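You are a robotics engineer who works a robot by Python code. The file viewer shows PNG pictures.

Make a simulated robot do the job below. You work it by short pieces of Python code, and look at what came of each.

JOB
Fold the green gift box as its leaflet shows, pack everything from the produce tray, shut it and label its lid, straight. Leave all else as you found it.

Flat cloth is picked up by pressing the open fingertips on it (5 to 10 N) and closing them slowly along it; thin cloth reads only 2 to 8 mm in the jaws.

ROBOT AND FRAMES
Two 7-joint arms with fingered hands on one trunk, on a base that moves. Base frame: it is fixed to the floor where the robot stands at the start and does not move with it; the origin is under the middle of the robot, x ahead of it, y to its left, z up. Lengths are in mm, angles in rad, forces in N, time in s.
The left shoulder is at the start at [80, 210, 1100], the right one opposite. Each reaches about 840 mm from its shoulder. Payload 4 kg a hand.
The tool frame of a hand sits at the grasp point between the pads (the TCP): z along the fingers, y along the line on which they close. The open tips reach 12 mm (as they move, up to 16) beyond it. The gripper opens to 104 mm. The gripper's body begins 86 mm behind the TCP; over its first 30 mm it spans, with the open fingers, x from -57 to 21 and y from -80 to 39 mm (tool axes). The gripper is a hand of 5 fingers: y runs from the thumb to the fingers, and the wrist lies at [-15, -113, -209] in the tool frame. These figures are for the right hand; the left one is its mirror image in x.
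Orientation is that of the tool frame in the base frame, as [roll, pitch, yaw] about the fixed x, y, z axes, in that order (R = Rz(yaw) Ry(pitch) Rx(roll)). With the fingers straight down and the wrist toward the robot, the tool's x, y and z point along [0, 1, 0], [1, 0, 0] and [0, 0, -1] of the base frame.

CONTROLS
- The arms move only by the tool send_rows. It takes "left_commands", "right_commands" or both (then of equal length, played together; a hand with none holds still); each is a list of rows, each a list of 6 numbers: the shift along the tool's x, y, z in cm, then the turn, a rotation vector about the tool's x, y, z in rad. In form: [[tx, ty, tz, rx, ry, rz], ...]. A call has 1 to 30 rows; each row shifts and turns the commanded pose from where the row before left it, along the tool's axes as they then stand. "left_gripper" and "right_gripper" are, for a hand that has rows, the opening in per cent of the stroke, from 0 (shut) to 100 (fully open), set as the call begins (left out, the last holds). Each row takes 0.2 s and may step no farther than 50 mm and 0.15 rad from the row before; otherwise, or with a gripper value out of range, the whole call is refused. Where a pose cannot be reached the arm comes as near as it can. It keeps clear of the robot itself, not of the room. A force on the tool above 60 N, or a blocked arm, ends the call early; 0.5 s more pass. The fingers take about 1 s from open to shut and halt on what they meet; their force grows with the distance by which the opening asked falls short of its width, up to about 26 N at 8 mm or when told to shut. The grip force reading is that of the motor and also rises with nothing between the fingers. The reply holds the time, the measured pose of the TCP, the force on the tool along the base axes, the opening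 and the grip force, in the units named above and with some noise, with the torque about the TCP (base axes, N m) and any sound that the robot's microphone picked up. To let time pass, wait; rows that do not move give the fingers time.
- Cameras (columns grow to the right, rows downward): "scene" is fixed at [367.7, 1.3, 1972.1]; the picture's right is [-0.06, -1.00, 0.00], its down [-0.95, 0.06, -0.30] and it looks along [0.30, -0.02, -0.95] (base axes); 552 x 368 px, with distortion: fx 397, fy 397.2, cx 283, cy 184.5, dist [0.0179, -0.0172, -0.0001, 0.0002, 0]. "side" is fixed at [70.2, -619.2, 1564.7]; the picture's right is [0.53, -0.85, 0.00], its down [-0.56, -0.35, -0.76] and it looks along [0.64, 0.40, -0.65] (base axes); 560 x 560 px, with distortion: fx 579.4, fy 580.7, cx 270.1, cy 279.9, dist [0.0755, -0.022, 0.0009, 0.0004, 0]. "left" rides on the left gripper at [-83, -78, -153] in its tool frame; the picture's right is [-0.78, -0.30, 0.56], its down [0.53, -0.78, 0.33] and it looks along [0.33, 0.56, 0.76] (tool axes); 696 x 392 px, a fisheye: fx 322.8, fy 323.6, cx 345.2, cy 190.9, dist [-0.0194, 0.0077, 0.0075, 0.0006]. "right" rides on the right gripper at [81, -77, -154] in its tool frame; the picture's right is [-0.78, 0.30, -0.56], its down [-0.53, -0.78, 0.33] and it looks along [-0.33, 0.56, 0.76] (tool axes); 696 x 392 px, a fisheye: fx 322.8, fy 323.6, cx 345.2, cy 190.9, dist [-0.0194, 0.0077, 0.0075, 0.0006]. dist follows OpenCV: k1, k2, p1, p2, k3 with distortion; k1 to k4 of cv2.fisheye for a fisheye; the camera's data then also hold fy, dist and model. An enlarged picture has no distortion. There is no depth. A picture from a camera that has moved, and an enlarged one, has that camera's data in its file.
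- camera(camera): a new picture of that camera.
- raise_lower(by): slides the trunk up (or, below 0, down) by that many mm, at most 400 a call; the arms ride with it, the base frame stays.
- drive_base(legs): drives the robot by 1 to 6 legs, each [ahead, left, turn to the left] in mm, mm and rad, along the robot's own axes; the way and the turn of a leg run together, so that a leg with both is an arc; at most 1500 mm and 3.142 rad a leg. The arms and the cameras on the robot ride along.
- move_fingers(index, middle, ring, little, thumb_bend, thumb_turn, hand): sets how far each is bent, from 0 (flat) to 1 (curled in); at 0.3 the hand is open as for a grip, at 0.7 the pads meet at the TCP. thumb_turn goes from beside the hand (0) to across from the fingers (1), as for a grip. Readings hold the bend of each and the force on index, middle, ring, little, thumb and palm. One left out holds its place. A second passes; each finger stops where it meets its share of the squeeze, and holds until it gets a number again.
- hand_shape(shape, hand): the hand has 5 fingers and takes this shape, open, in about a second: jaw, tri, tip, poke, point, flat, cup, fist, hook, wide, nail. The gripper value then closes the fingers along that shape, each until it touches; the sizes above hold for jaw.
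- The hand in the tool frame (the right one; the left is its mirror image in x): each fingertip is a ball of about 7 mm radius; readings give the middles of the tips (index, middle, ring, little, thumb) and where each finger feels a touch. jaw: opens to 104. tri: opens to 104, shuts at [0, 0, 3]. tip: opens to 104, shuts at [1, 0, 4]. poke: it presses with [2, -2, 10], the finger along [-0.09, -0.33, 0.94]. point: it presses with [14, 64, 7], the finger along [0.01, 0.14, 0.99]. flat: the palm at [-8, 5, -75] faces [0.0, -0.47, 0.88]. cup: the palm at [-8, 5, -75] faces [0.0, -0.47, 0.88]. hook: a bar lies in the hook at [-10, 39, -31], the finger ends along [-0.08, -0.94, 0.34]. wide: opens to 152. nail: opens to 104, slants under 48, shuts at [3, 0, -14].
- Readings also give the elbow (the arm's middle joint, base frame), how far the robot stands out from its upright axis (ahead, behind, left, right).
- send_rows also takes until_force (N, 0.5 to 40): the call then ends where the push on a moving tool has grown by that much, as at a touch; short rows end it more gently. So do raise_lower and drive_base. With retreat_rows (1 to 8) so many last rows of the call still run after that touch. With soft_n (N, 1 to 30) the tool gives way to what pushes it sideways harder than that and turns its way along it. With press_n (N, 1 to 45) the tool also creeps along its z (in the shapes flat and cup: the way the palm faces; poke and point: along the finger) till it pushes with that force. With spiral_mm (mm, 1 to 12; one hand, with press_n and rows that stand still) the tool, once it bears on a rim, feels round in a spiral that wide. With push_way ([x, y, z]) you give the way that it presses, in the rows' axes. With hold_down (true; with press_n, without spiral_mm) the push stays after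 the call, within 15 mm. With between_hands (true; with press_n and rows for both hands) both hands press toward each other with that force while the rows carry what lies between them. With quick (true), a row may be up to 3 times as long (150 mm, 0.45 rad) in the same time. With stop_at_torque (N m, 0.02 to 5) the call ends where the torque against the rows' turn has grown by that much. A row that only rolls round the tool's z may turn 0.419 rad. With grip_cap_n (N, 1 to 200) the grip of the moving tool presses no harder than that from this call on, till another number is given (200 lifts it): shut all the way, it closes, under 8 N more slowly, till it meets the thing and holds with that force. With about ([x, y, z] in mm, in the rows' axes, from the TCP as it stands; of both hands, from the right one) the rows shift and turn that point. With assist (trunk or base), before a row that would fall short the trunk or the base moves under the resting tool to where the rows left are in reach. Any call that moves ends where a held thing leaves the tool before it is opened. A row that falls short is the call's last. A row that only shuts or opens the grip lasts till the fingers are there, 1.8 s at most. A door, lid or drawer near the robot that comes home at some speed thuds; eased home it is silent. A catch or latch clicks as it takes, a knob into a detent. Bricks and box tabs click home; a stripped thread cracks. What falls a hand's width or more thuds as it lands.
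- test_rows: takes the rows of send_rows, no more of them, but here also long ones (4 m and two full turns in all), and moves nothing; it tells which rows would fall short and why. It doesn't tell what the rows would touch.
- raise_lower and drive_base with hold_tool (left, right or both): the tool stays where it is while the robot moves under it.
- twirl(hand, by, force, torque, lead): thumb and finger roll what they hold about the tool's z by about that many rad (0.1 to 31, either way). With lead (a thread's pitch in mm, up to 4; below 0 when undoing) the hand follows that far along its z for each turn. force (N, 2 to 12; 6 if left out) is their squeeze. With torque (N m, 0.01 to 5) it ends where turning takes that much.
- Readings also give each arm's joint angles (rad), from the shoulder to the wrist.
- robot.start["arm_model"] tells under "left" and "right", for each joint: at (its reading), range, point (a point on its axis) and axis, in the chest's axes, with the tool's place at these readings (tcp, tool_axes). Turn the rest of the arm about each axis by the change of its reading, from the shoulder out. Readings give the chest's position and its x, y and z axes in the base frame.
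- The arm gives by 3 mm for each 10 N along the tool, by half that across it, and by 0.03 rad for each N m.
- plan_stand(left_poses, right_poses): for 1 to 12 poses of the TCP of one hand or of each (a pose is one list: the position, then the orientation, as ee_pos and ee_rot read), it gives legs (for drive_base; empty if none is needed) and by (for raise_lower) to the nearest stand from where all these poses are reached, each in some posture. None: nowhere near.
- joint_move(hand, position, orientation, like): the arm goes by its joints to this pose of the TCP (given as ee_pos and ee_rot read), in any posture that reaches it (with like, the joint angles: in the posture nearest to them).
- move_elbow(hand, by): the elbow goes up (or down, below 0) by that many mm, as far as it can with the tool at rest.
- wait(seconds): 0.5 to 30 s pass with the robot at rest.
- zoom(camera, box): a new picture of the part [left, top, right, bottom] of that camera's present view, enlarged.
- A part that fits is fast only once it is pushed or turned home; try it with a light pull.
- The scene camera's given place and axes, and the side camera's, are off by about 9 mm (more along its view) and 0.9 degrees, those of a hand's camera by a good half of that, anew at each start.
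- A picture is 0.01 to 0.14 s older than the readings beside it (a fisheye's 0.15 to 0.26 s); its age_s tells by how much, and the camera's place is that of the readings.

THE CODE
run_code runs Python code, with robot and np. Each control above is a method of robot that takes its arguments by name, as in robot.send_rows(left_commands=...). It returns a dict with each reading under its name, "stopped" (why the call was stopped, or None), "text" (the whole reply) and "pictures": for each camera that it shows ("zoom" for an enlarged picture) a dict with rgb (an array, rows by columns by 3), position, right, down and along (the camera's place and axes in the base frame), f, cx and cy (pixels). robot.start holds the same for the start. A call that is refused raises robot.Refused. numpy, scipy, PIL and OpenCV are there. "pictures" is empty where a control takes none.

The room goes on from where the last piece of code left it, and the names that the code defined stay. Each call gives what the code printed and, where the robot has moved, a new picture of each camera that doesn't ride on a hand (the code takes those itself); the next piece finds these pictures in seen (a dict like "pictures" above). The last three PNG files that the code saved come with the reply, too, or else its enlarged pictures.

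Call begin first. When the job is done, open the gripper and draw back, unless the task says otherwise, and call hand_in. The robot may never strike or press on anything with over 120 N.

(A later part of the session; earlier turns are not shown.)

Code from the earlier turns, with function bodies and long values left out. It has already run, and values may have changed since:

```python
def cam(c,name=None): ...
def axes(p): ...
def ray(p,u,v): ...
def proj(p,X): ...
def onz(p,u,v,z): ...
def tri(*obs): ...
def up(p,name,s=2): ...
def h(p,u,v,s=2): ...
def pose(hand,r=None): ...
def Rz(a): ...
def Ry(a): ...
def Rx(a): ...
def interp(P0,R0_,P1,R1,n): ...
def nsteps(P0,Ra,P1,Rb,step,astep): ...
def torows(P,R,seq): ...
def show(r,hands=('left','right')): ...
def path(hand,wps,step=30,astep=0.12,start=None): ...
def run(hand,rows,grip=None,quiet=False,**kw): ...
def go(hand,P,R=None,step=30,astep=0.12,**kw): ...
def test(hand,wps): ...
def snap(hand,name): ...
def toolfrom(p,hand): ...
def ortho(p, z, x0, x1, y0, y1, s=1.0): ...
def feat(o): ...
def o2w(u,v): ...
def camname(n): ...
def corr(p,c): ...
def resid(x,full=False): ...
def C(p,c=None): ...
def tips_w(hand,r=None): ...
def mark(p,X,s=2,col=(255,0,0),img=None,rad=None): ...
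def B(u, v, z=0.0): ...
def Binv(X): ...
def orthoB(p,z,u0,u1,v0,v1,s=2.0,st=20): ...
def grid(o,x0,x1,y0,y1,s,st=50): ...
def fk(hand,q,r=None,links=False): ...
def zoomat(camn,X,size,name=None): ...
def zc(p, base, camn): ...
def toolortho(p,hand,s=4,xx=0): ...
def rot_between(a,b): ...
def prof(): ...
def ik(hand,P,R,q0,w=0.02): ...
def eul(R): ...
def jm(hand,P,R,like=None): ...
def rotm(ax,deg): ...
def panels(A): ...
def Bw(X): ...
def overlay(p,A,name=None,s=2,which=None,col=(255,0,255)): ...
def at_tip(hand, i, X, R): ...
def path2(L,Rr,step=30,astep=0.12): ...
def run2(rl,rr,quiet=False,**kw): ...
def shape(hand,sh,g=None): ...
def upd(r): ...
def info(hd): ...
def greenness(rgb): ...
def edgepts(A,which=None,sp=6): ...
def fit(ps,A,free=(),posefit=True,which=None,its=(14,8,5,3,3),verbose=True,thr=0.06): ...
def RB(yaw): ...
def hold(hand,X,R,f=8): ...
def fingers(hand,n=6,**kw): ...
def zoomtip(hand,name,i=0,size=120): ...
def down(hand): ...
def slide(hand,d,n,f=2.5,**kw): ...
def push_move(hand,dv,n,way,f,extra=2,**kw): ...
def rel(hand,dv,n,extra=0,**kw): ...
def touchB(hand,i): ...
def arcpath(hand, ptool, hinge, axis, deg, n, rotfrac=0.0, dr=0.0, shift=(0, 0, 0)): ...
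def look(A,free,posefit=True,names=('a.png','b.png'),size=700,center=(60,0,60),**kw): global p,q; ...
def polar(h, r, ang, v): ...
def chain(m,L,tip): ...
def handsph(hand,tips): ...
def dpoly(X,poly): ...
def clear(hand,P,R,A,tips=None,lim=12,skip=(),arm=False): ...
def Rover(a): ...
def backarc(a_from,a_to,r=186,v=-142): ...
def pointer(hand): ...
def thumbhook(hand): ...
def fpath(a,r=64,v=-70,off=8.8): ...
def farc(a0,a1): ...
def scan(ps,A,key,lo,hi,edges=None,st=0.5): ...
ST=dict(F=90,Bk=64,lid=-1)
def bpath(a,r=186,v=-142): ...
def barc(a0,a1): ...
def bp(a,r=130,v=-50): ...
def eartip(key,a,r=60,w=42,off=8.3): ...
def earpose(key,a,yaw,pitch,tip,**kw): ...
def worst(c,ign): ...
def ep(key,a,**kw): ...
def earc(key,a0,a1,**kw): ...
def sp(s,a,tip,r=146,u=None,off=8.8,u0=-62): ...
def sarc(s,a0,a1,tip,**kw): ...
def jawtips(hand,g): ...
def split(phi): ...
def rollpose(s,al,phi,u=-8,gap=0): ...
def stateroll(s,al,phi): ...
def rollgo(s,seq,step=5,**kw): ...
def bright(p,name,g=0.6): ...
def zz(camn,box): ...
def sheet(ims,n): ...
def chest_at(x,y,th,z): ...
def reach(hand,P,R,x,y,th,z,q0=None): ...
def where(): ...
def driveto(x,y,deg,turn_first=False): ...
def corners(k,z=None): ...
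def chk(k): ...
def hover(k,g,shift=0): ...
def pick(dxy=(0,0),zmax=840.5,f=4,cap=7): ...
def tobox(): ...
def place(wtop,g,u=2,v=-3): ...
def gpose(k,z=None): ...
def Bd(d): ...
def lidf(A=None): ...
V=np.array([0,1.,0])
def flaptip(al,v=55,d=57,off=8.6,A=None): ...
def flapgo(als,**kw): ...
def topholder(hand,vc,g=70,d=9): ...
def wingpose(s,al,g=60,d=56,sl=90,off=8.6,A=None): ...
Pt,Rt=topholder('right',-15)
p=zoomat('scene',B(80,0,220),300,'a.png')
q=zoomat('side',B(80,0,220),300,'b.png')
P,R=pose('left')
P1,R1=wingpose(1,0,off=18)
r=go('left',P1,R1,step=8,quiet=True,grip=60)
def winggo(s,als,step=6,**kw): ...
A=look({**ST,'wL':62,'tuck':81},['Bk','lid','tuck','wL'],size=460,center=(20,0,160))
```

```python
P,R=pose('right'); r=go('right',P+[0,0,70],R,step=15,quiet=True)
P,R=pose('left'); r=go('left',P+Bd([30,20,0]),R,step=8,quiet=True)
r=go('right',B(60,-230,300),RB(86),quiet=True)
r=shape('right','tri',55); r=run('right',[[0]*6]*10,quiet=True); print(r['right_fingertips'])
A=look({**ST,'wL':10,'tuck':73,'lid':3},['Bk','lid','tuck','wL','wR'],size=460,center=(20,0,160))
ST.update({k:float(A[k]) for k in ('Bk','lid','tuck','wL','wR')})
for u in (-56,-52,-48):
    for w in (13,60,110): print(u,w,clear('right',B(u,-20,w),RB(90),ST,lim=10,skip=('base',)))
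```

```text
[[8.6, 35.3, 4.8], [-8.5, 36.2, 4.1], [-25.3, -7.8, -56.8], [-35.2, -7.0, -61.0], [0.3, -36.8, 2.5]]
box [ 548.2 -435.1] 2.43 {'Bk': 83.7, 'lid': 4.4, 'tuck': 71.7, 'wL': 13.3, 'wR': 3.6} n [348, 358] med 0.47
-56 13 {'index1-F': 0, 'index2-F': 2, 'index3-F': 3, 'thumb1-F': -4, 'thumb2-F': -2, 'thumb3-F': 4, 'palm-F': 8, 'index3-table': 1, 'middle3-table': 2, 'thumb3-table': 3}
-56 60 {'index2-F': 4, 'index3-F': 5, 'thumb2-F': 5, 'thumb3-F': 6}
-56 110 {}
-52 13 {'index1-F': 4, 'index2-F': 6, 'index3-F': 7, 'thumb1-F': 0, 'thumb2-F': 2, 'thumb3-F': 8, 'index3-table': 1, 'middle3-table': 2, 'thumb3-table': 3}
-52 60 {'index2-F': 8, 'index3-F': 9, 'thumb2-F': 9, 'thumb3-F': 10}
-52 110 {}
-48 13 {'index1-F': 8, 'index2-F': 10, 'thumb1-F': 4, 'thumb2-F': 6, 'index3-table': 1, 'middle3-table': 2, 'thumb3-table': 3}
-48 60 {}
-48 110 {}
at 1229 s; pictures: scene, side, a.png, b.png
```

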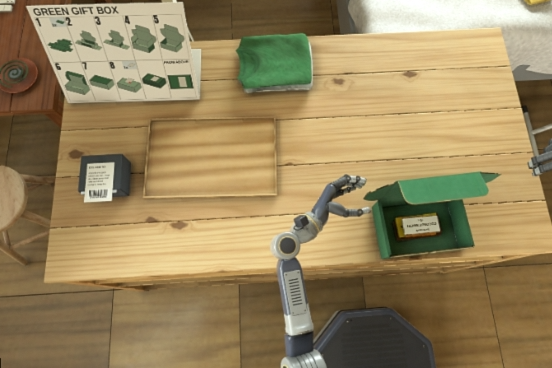

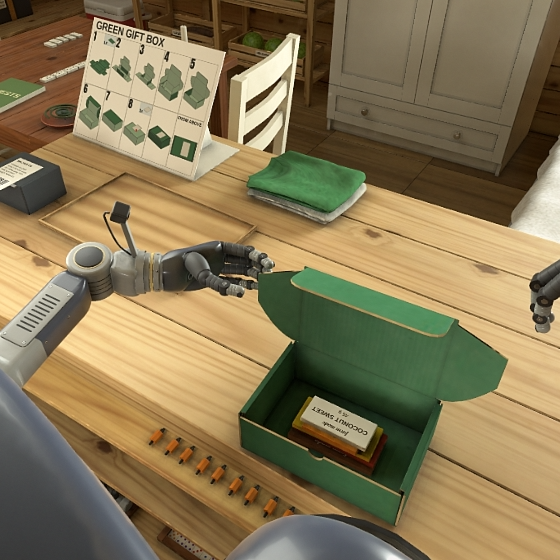

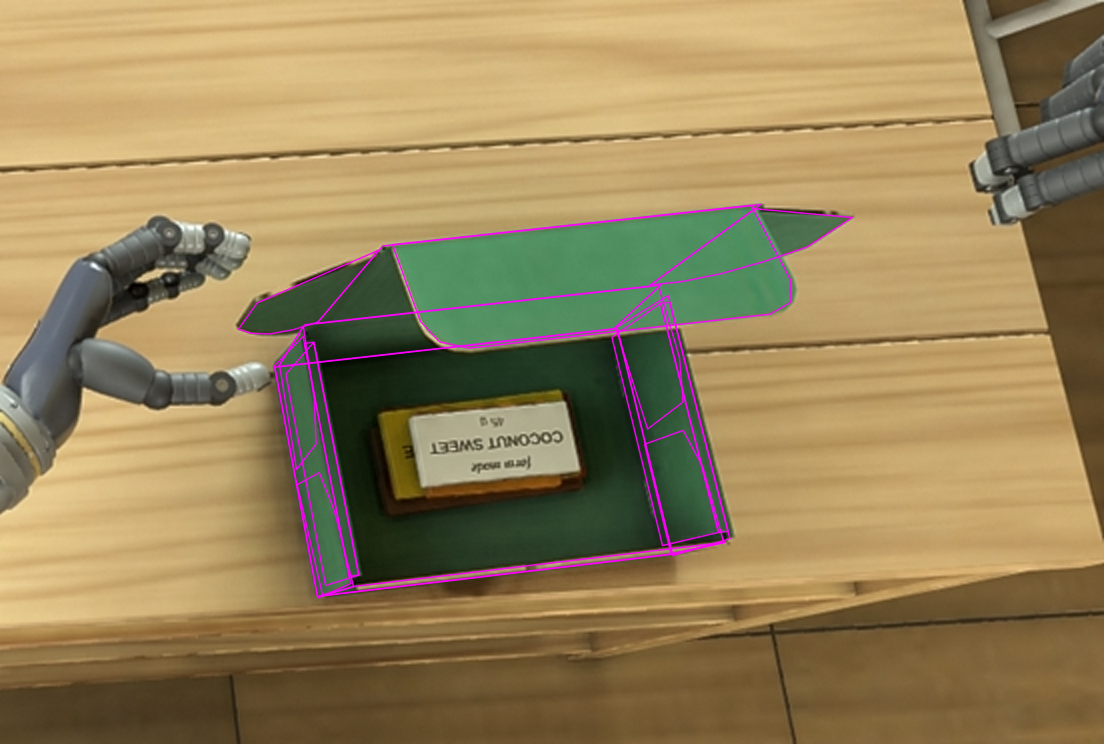

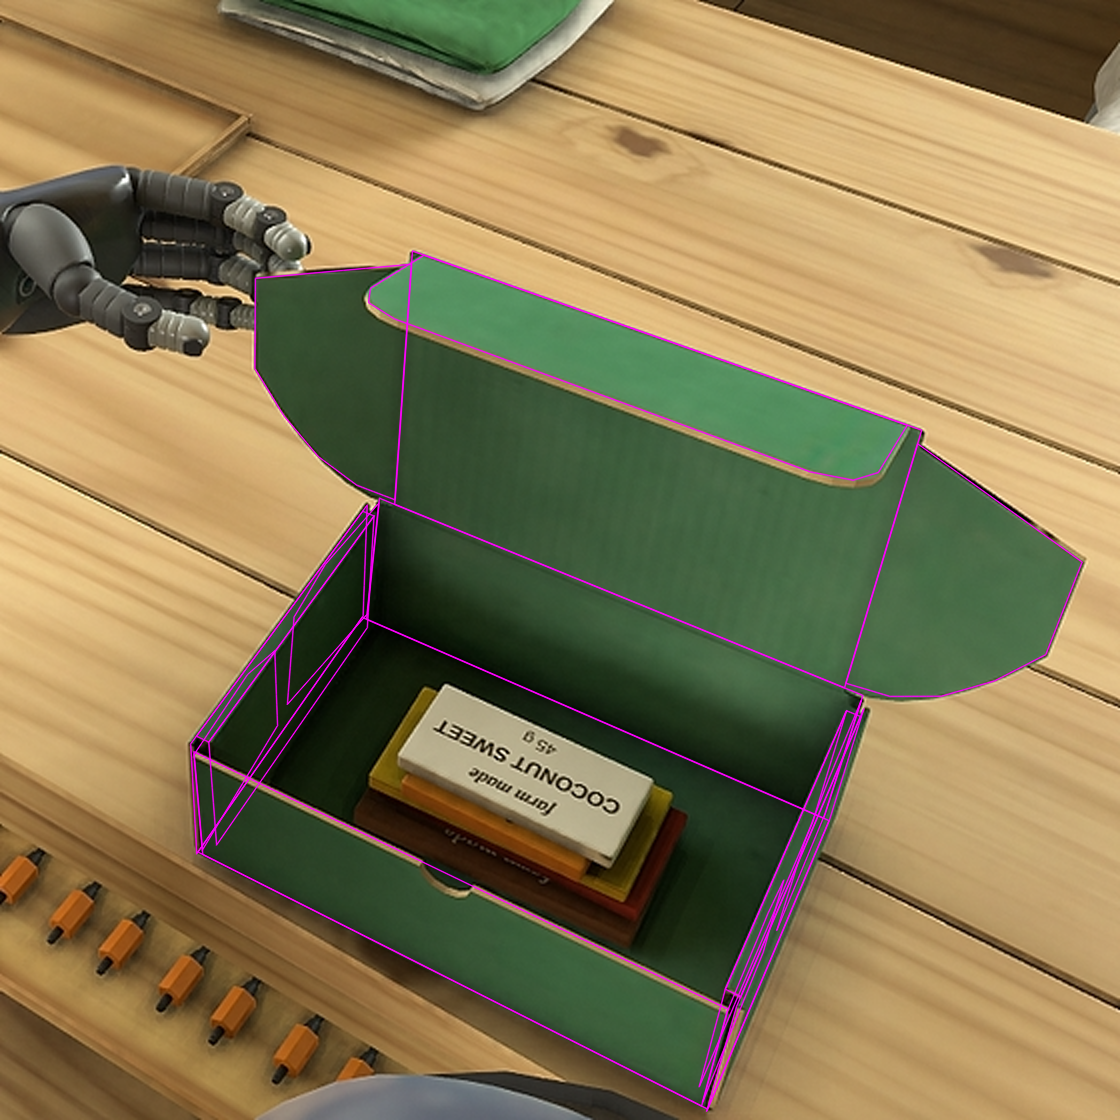

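```python
def wallhold(hand,u=-25,lean=0,w=60,f=11):
    s=-1 if hand=='right' else 1; R=RB(-s*90)@Ry(lean); P=B(u,s*115,w)
    r=go(hand,P+[0,0,60],R,quiet=True,grip=28); r=go(hand,P,R,step=8,quiet=True,until_force=3); print(r['stopped']); info(hand)
    r=run(hand,[[0]*6]*7,grip=0,quiet=True); print(r[hand+'_gripper_width'],r.get(hand+'_mean force')); info(hand)
    r=run(hand,[[0]*6]*6,press_n=f,hold_down=True,push_way=list(pose(hand)[1].T@[0,0,-1.]),quiet=True); info(hand)
r=shape('right','jaw',28)
print(clear('right',B(-25,-115,60),RB(90),ST,tips=jawtips('right',28),lim=25,arm=True))
r=go('right',B(-40,-200,200),RB(90),quiet=True); r=run('right',[[0]*6]*5,quiet=True); print(r['right_fingertips'])
wallhold('right')
A=look(ST,['Bk','lid','tuck','wL'],size=460,center=(20,0,160))
```

```text
{'index2-eFR': 24, 'index3-eFR': 13, 'middle3-eFR': 13, 'ring3-eFR': 16, 'thumb3-eFR': 13, 'middle3-eBR': 25, 'ring3-eBR': 17, 'little3-eBR': 15, 'index3-sR': 17, 'middle3-sR': 17, 'ring3-sR': 18, 'little3-sR': 17, 'thumb2-sR': 25, 'thumb3-sR': 10, 'index2-rR': 23, 'index3-rR': 22, 'middle3-rR': 23, 'ring2-rR': 24, 'ring3-rR': 20, 'little2-rR': 20, 'little3-rR': 12, 'thumb2-rR': 25, 'thumb3-rR': 21, 'index2-iR': 22, 'index3-iR': 11, 'middle3-iR': 11, 'ring2-iR': 24, 'ring3-iR': 12, 'little2-iR': 20, 'little3-iR': 11, 'thumb3-iR': 16}
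[[5.9, 20.6, 4.1], [-10.9, 21.2, 3.9], [-27.3, 21.5, 1.3], [-42.7, 23.5, -12.6], [0.0, -22.8, 3.7]]
None
r touch None ff [0.0, 0.0, 0.0, 0.0, 0.0, 0.1] F [0.0, 0.6, 0.7] idx [-30.1 -96.   58.4] thumb [ -24.1 -139.3   59. ]
2.6 [-0.07, 0.53, 0.15]
r touch [[4.7, 2.2, 3.3], [-11.7, 3.4, 4.1], [-27.2, 2.2, 0.1], [-42.8, 3.2, -12.7], [0.0, -6.3, 3.1]] ff [11.5, 7.9, 2.6, 2.7, 24.5, 0.0] F [-1.1, 0.0, 0.6] idx [ -29.  -108.9   58.8] thumb [ -25.  -127.4   60.8]
r touch [[4.3, 2.7, 4.1], [-11.6, 2.5, 3.9], [-26.3, 2.7, 0.1], [-42.5, 3.3, -12.2], [-0.1, -6.5, 2.5]] ff [12.1, 8.2, 2.6, 2.8, 27.0, 0.1] F [-1.7, -1.3, 10.4] idx [ -30.  -107.8   56.7] thumb [ -26.1 -126.4   58.5]
box [ 548.5 -436.2] 2.27 {'Bk': 83.1, 'lid': 5.3, 'tuck': 71.4, 'wL': 13.6} n [314, 315] med 0.24
at 1243 s; pictures: scene, side, a.png, b.png
```

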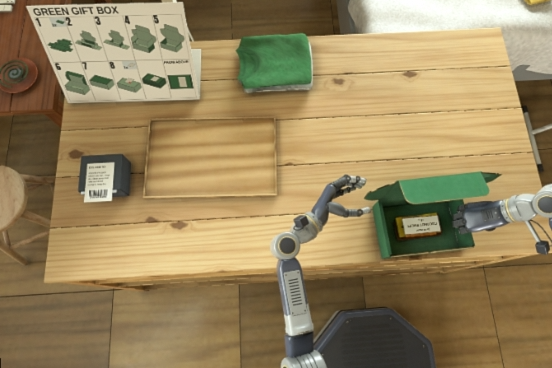

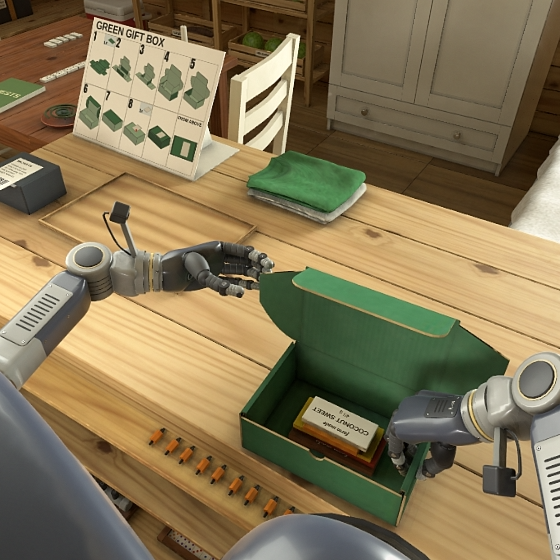

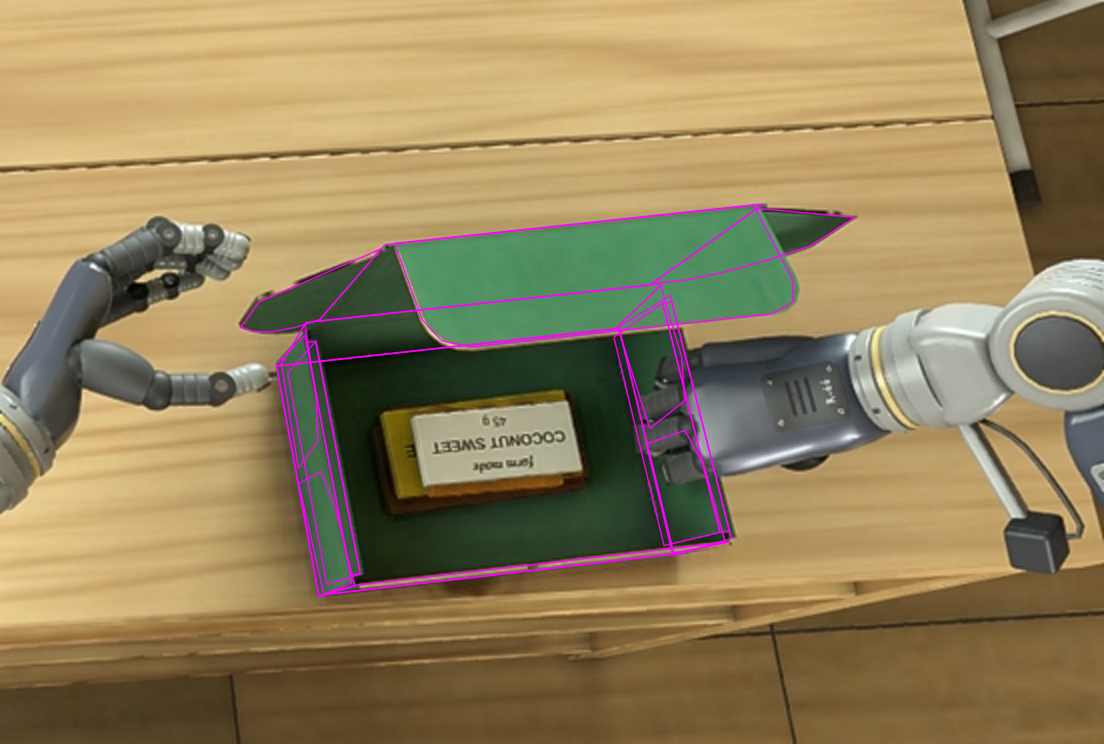

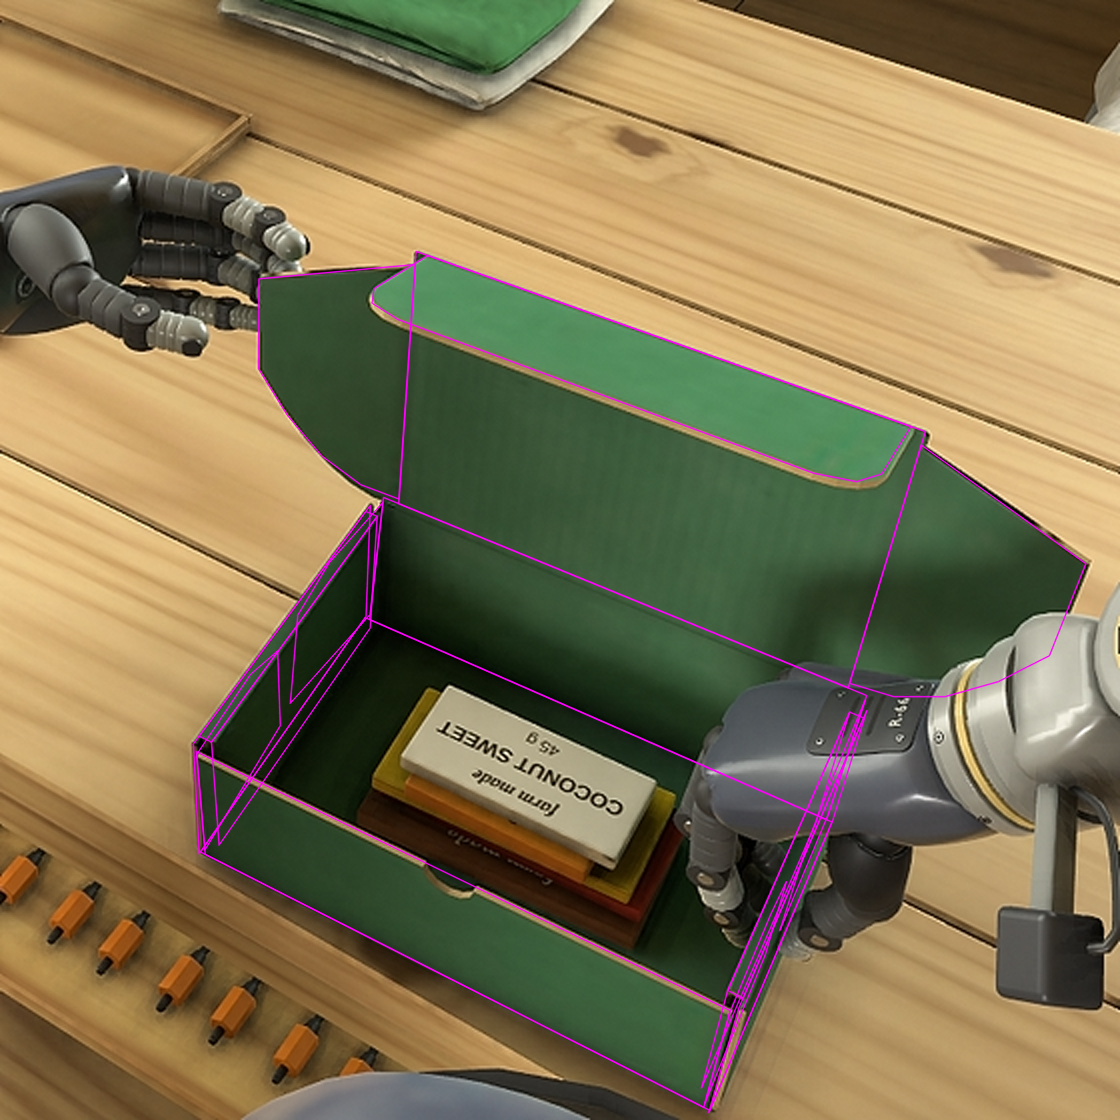

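```python
ST.update({k:float(A[k]) for k in ('Bk','lid','tuck','wL')})
r=go('left',*wingpose(1,13,sl=78,off=15),step=10,quiet=True)
winggo(1,(25,45,65),sl=78,d=57)
A=look({**ST,'wL':50,'lid':12},['Bk','lid','tuck','wL'],size=460,center=(20,0,160))
```

```text
25 l touch [[-5.9, 31.8, 6.4], [11.6, 33.0, 5.7], None, None, None] ff [0.4, 0.5, 0.1, 0.0, 0.0, 0.1] F [1.0, 0.7, -1.3] idx [ 75.5 163.2 174.6] thumb [ -2.6 163.9 170.9]
    holder [-1.5, -1.0, 10.9] [12.3, 8.8, 3.1, 2.6, 28.0, 0.0]
45 l touch [None, [11.0, 33.9, 7.9], None, None, None] ff [0.0, 1.7, 0.1, 0.0, 0.0, 0.1] F [0.5, 1.8, -0.9] idx [ 54.1 155.6 175.1] thumb [-24.  156.  170.8]
    holder [0.6, -1.3, 10.1] [14.7, 8.3, 2.8, 2.7, 29.6, 0.0]
65 l touch [None, [14.9, 37.8, 11.8], None, None, None] ff [0.0, 2.2, 0.1, 0.0, 0.0, 0.0] F [1.3, 1.9, -1.4] idx [ 40.4 138.9 175. ] thumb [-37.7 136.5 170.6]
    holder [-1.4, -1.8, 10.7] [10.9, 9.4, 3.1, 3.0, 27.8, 0.0]
box [ 549.  -436.6] 2.16 {'Bk': 88.2, 'lid': 5.4, 'tuck': 70.7, 'wL': 57.7} n [295, 301] med 0.43
at 1248 s; pictures: scene, side, a.png, b.png
```

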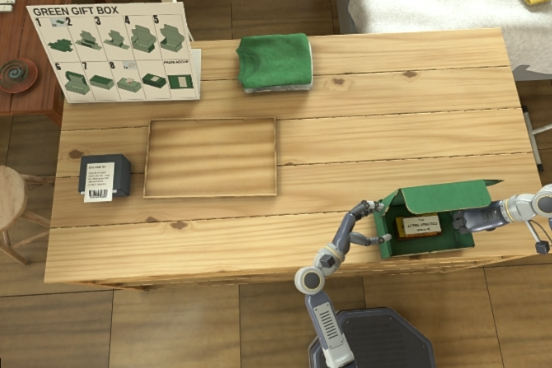

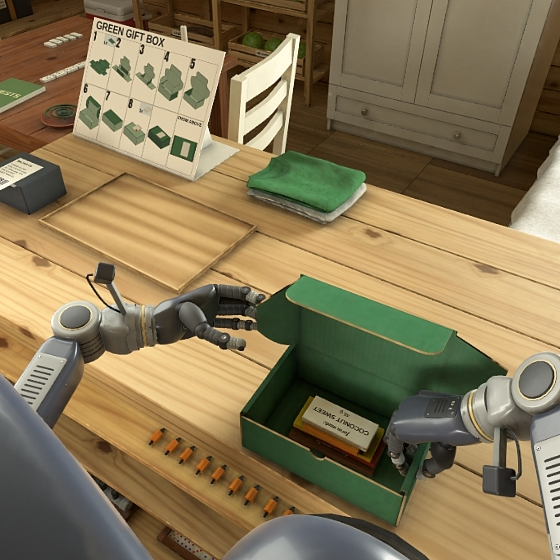

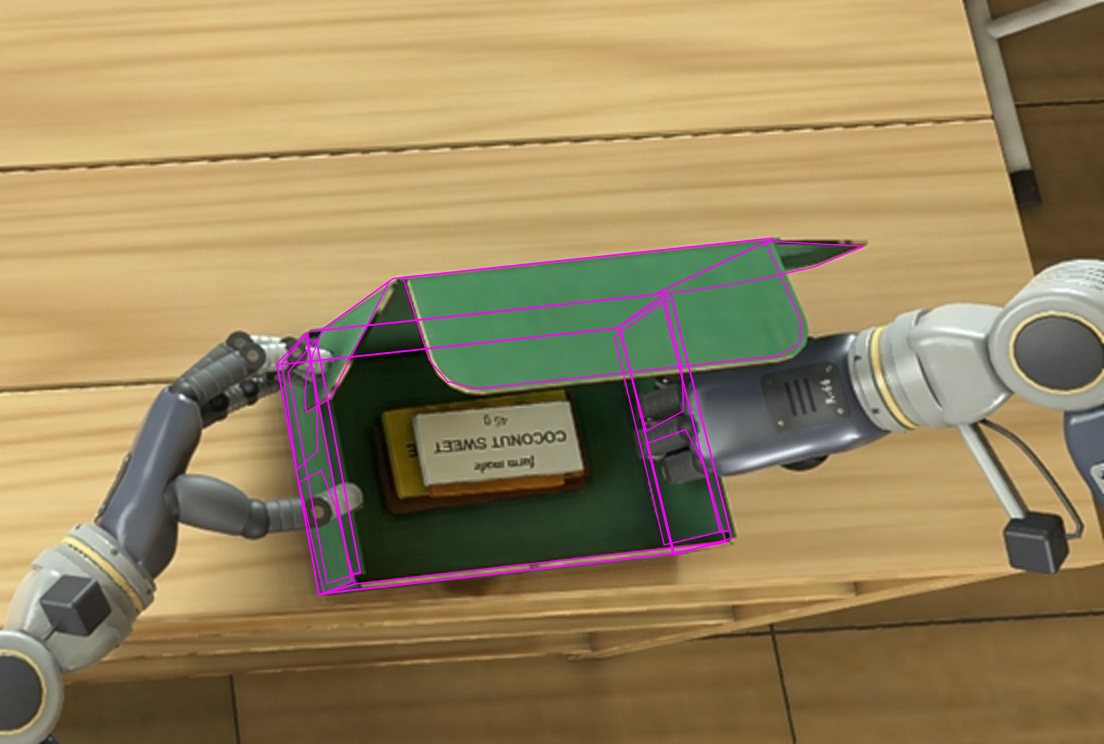

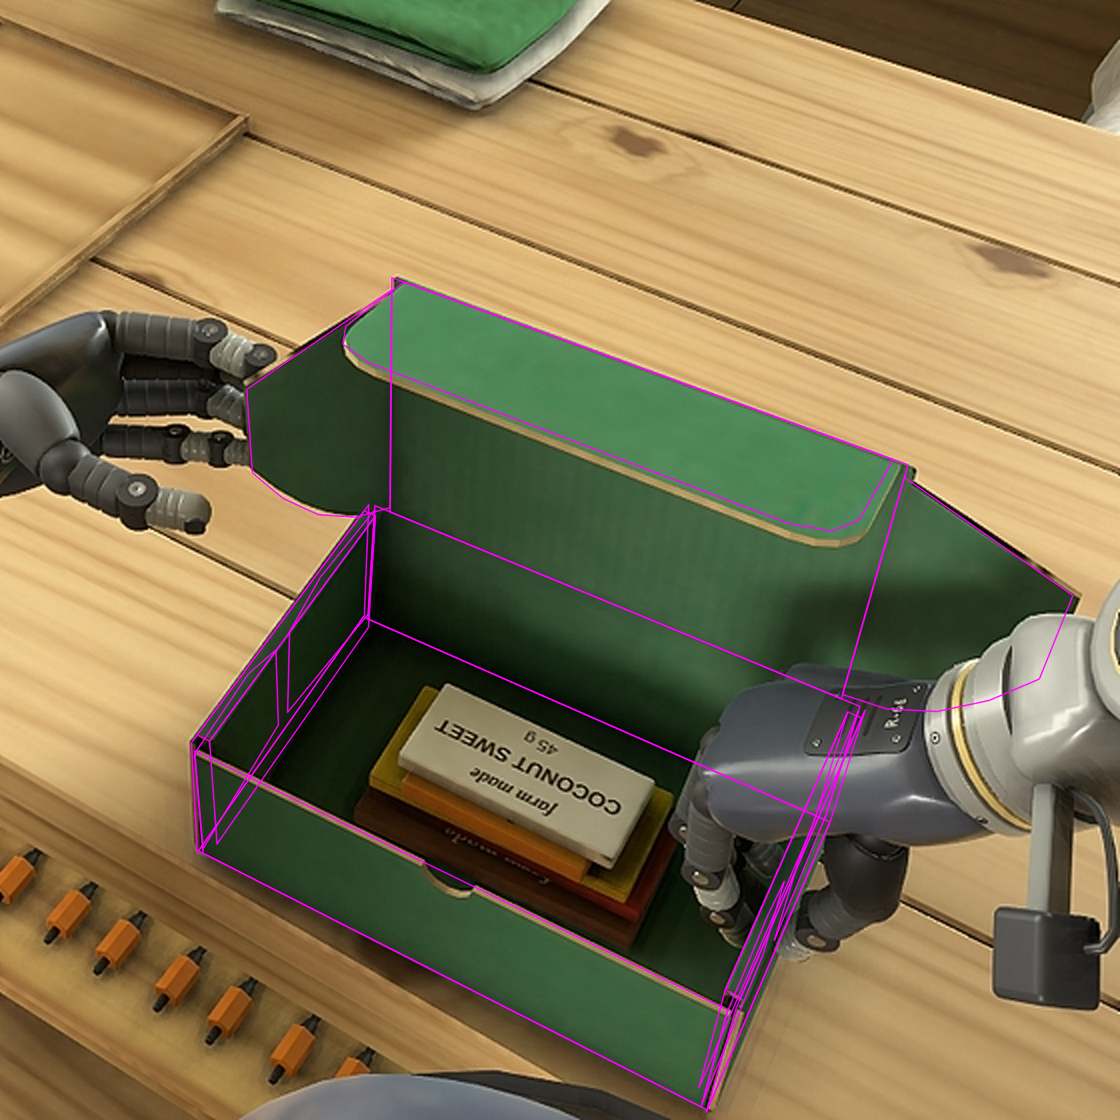

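```python
A2={**ST,'Bk':85.5,'lid':4.5}
print(robot.test_rows(left_commands=path('left',[wingpose(1,a,A=A2,sl=78,d=53) for a in (85,105,125,132)],200,1))['text'].split('\n')[0])
winggo(1,(85,100,112,122),sl=78,d=53,A=A2)
A=look({**ST,'wL':120,'Bk':86,'lid':4},['Bk','lid','tuck'],size=460,center=(20,0,160))
c=robot.camera(camera='left')['pictures']['left']; overlay(C(c,'left'),A,'c.png')
print(scan([p,q,C(c,'left')],A,'wL',90,150,edges=[('wL',1,2),('wL',2,3),('wL',3,4),('wL',4,5)]))
```

```text
every row is in reach
85 l touch [None, [11.5, 38.1, 12.4], None, None, None] ff [0.1, 2.0, 0.0, 0.0, 0.1, 0.0] F [0.2, 1.8, -0.1] idx [ 29.6 122.9 176.3] thumb [-46.7 106.6 170.2]
    holder [-2.3, -1.1, 11.5] [11.2, 9.2, 3.3, 3.1, 27.7, 0.0]
100 l touch [None, [6.9, 38.3, 12.3], None, None, None] ff [0.0, 1.8, 0.1, 0.0, 0.1, 0.0] F [0.5, 1.7, 0.0] idx [ 28.1 106.4 173.5] thumb [-45.6  80.8 167.4]
    holder [-1.3, -0.9, 11.0] [11.2, 9.2, 3.1, 3.0, 27.7, 0.1]
112 l touch [[-9.3, 41.9, 11.5], [7.6, 37.9, 11.8], None, None, None] ff [0.5, 1.2, 0.0, 0.0, 0.0, 0.0] F [-0.7, 1.3, 1.1] idx [ 31.2  94.1 174.6] thumb [-39.1  61.3 168. ]
    holder [-1.0, -2.0, 10.7] [11.2, 9.1, 3.2, 3.0, 27.7, 0.0]
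122 l touch [None, [13.9, 38.7, 12.3], None, None, None] ff [0.0, 1.3, 0.0, 0.1, 0.1, 0.1] F [0.0, 1.2, 0.4] idx [ 32.   85.5 176.7] thumb [-35.1  46.2 169.6]
    holder [-0.7, -1.9, 11.6] [11.7, 8.7, 2.9, 1.2, 26.2, 0.0]
box [ 555.3 -438.4] -0.84 {'Bk': 87.5, 'lid': 0.1, 'tuck': 72.1} n [304, 315] med 0.3
[(102.5, 0.035), (114.0, 0.139), (115.0, 0.054)]
at 1253 s; pictures: scene, side, a.png, b.png, c.png
```

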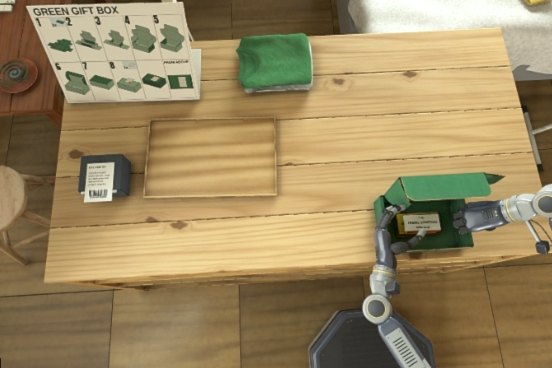

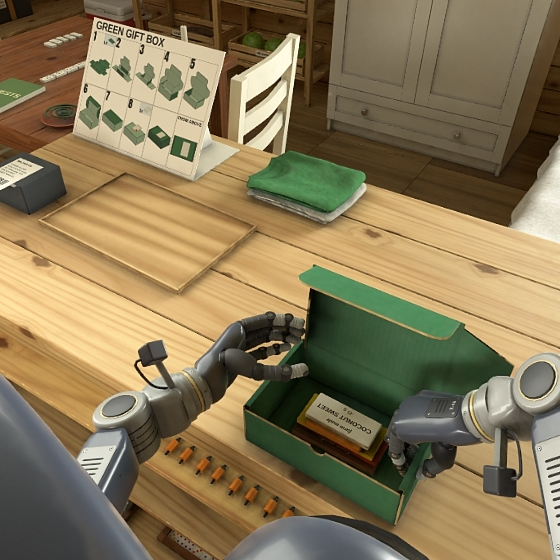

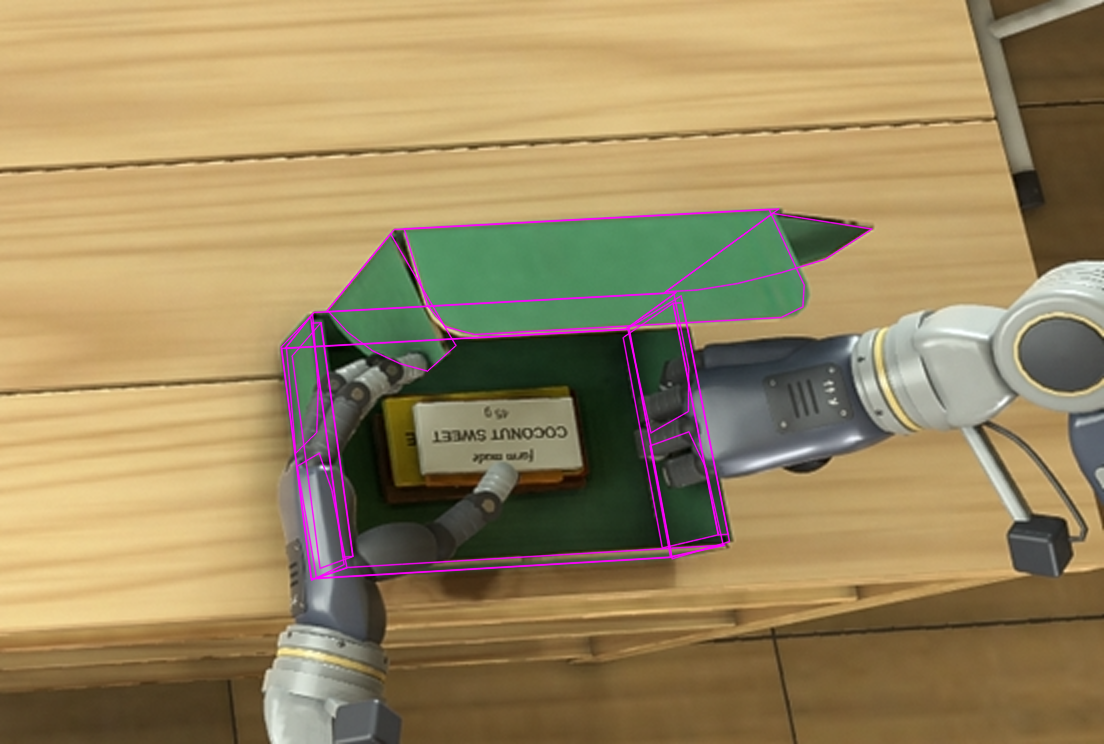

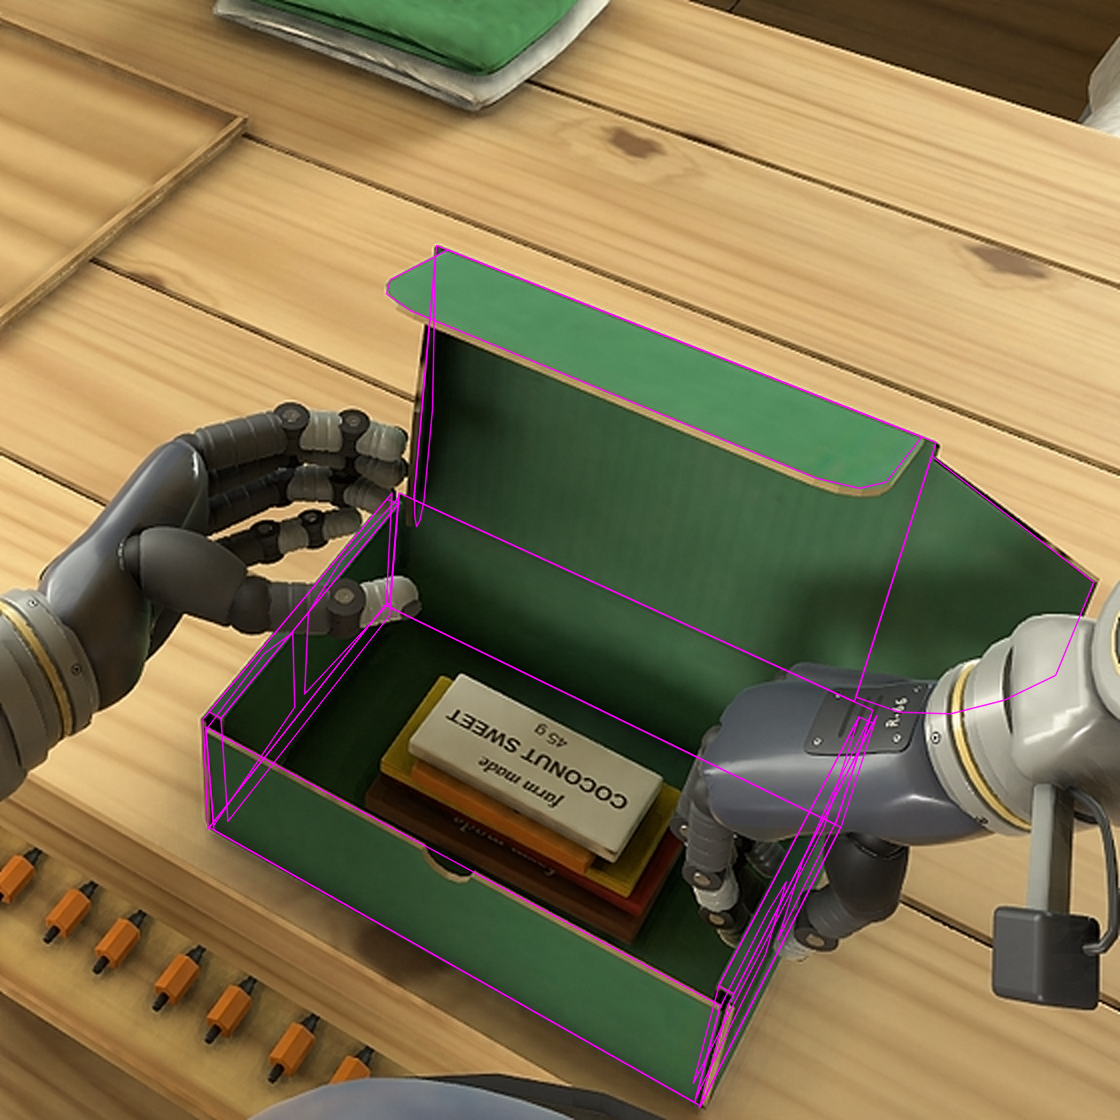

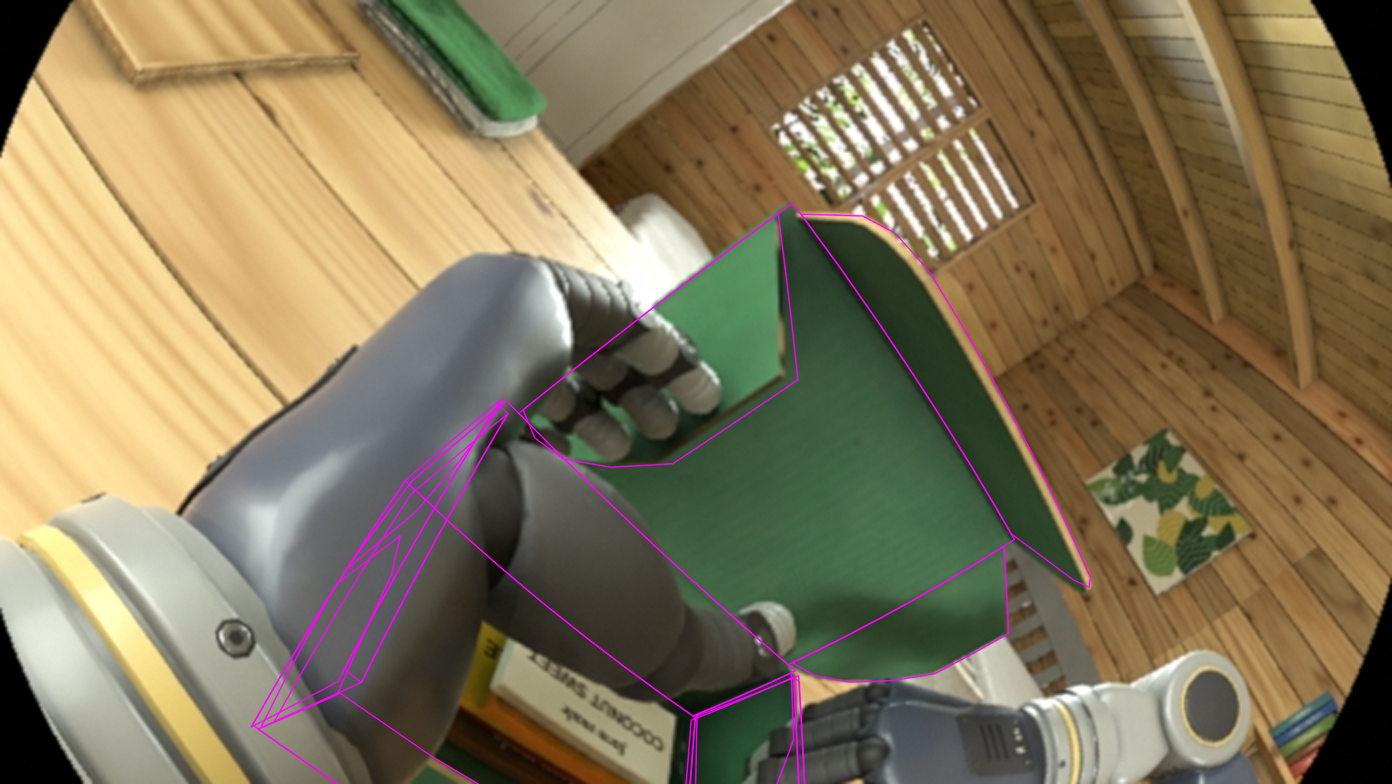

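```python
r=run('right',[[0]*6]*5,press_n=18,hold_down=True,quiet=True); info('right')
A2={**ST,'Bk':87.0,'lid':0.1}
winggo(1,(112,),sl=78,d=53,A=A2,off=11)
winggo(1,(120,128),sl=78,d=52,A=A2)
A=look({**ST,'wL':125,'Bk':87,'lid':0},['Bk','lid','tuck'],size=460,center=(20,0,160))
WE=[('wL',1,2),('wL',2,3),('wL',3,4),('wL',4,5)]
c=C(robot.camera(camera='left')['pictures']['left'],'left')
print(scan([p,q,c],A,'wL',90,150,edges=WE)); overlay(c,A,'c.png')
```

```text
r touch [[9.1, 2.9, 4.3], [-9.8, 2.0, 2.7], [-26.3, 1.1, -1.1], [-41.4, 0.4, -12.0], [0.7, -5.9, 2.6]] ff [17.6, 6.8, 1.8, 1.2, 29.2, 0.0] F [1.5, -2.0, 17.7] idx [ -33.6 -107.1   56.7] thumb [ -25.7 -124.1   58.3]
112 l touch [None, [11.9, 38.4, 12.0], None, None, None] ff [0.1, 0.9, 0.0, 0.0, 0.0, 0.0] F [-0.1, 1.0, 0.7] idx [ 34.7 101.5 179.1] thumb [-35.6  67.7 175.5]
    holder [0.2, -2.4, 17.6] [17.2, 7.0, 1.7, 1.0, 29.3, 0.0]
120 l touch [None, [7.6, 39.1, 11.9], None, None, None] ff [0.0, 1.5, 0.0, 0.1, 0.1, 0.0] F [0.0, 1.8, -0.6] idx [ 35.   87.1 178.2] thumb [-33.1  49.2 174.6]
    holder [0.5, -2.4, 17.6] [17.2, 7.0, 1.7, 1.2, 29.4, 0.0]
128 l touch [None, [12.1, 37.0, 12.2], None, None, None] ff [0.1, 1.5, 0.0, 0.0, 0.0, 0.1] F [-0.6, 1.6, -0.4] idx [ 37.7  82.7 177.8] thumb [-27.2  39.5 174.1]
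    holder [0.7, -2.5, 17.6] [17.4, 6.9, 1.8, 1.2, 29.2, 0.0]
box [ 555.3 -438.4] -0.85 {'Bk': 87.6, 'lid': -2.4, 'tuck': 72.1} n [302, 292] med 0.28
[(134.0, 0.033), (128.0, 0.107), (131.5, 0.029)]
at 1257 s; pictures: scene, side, a.png, b.png, c.png
```

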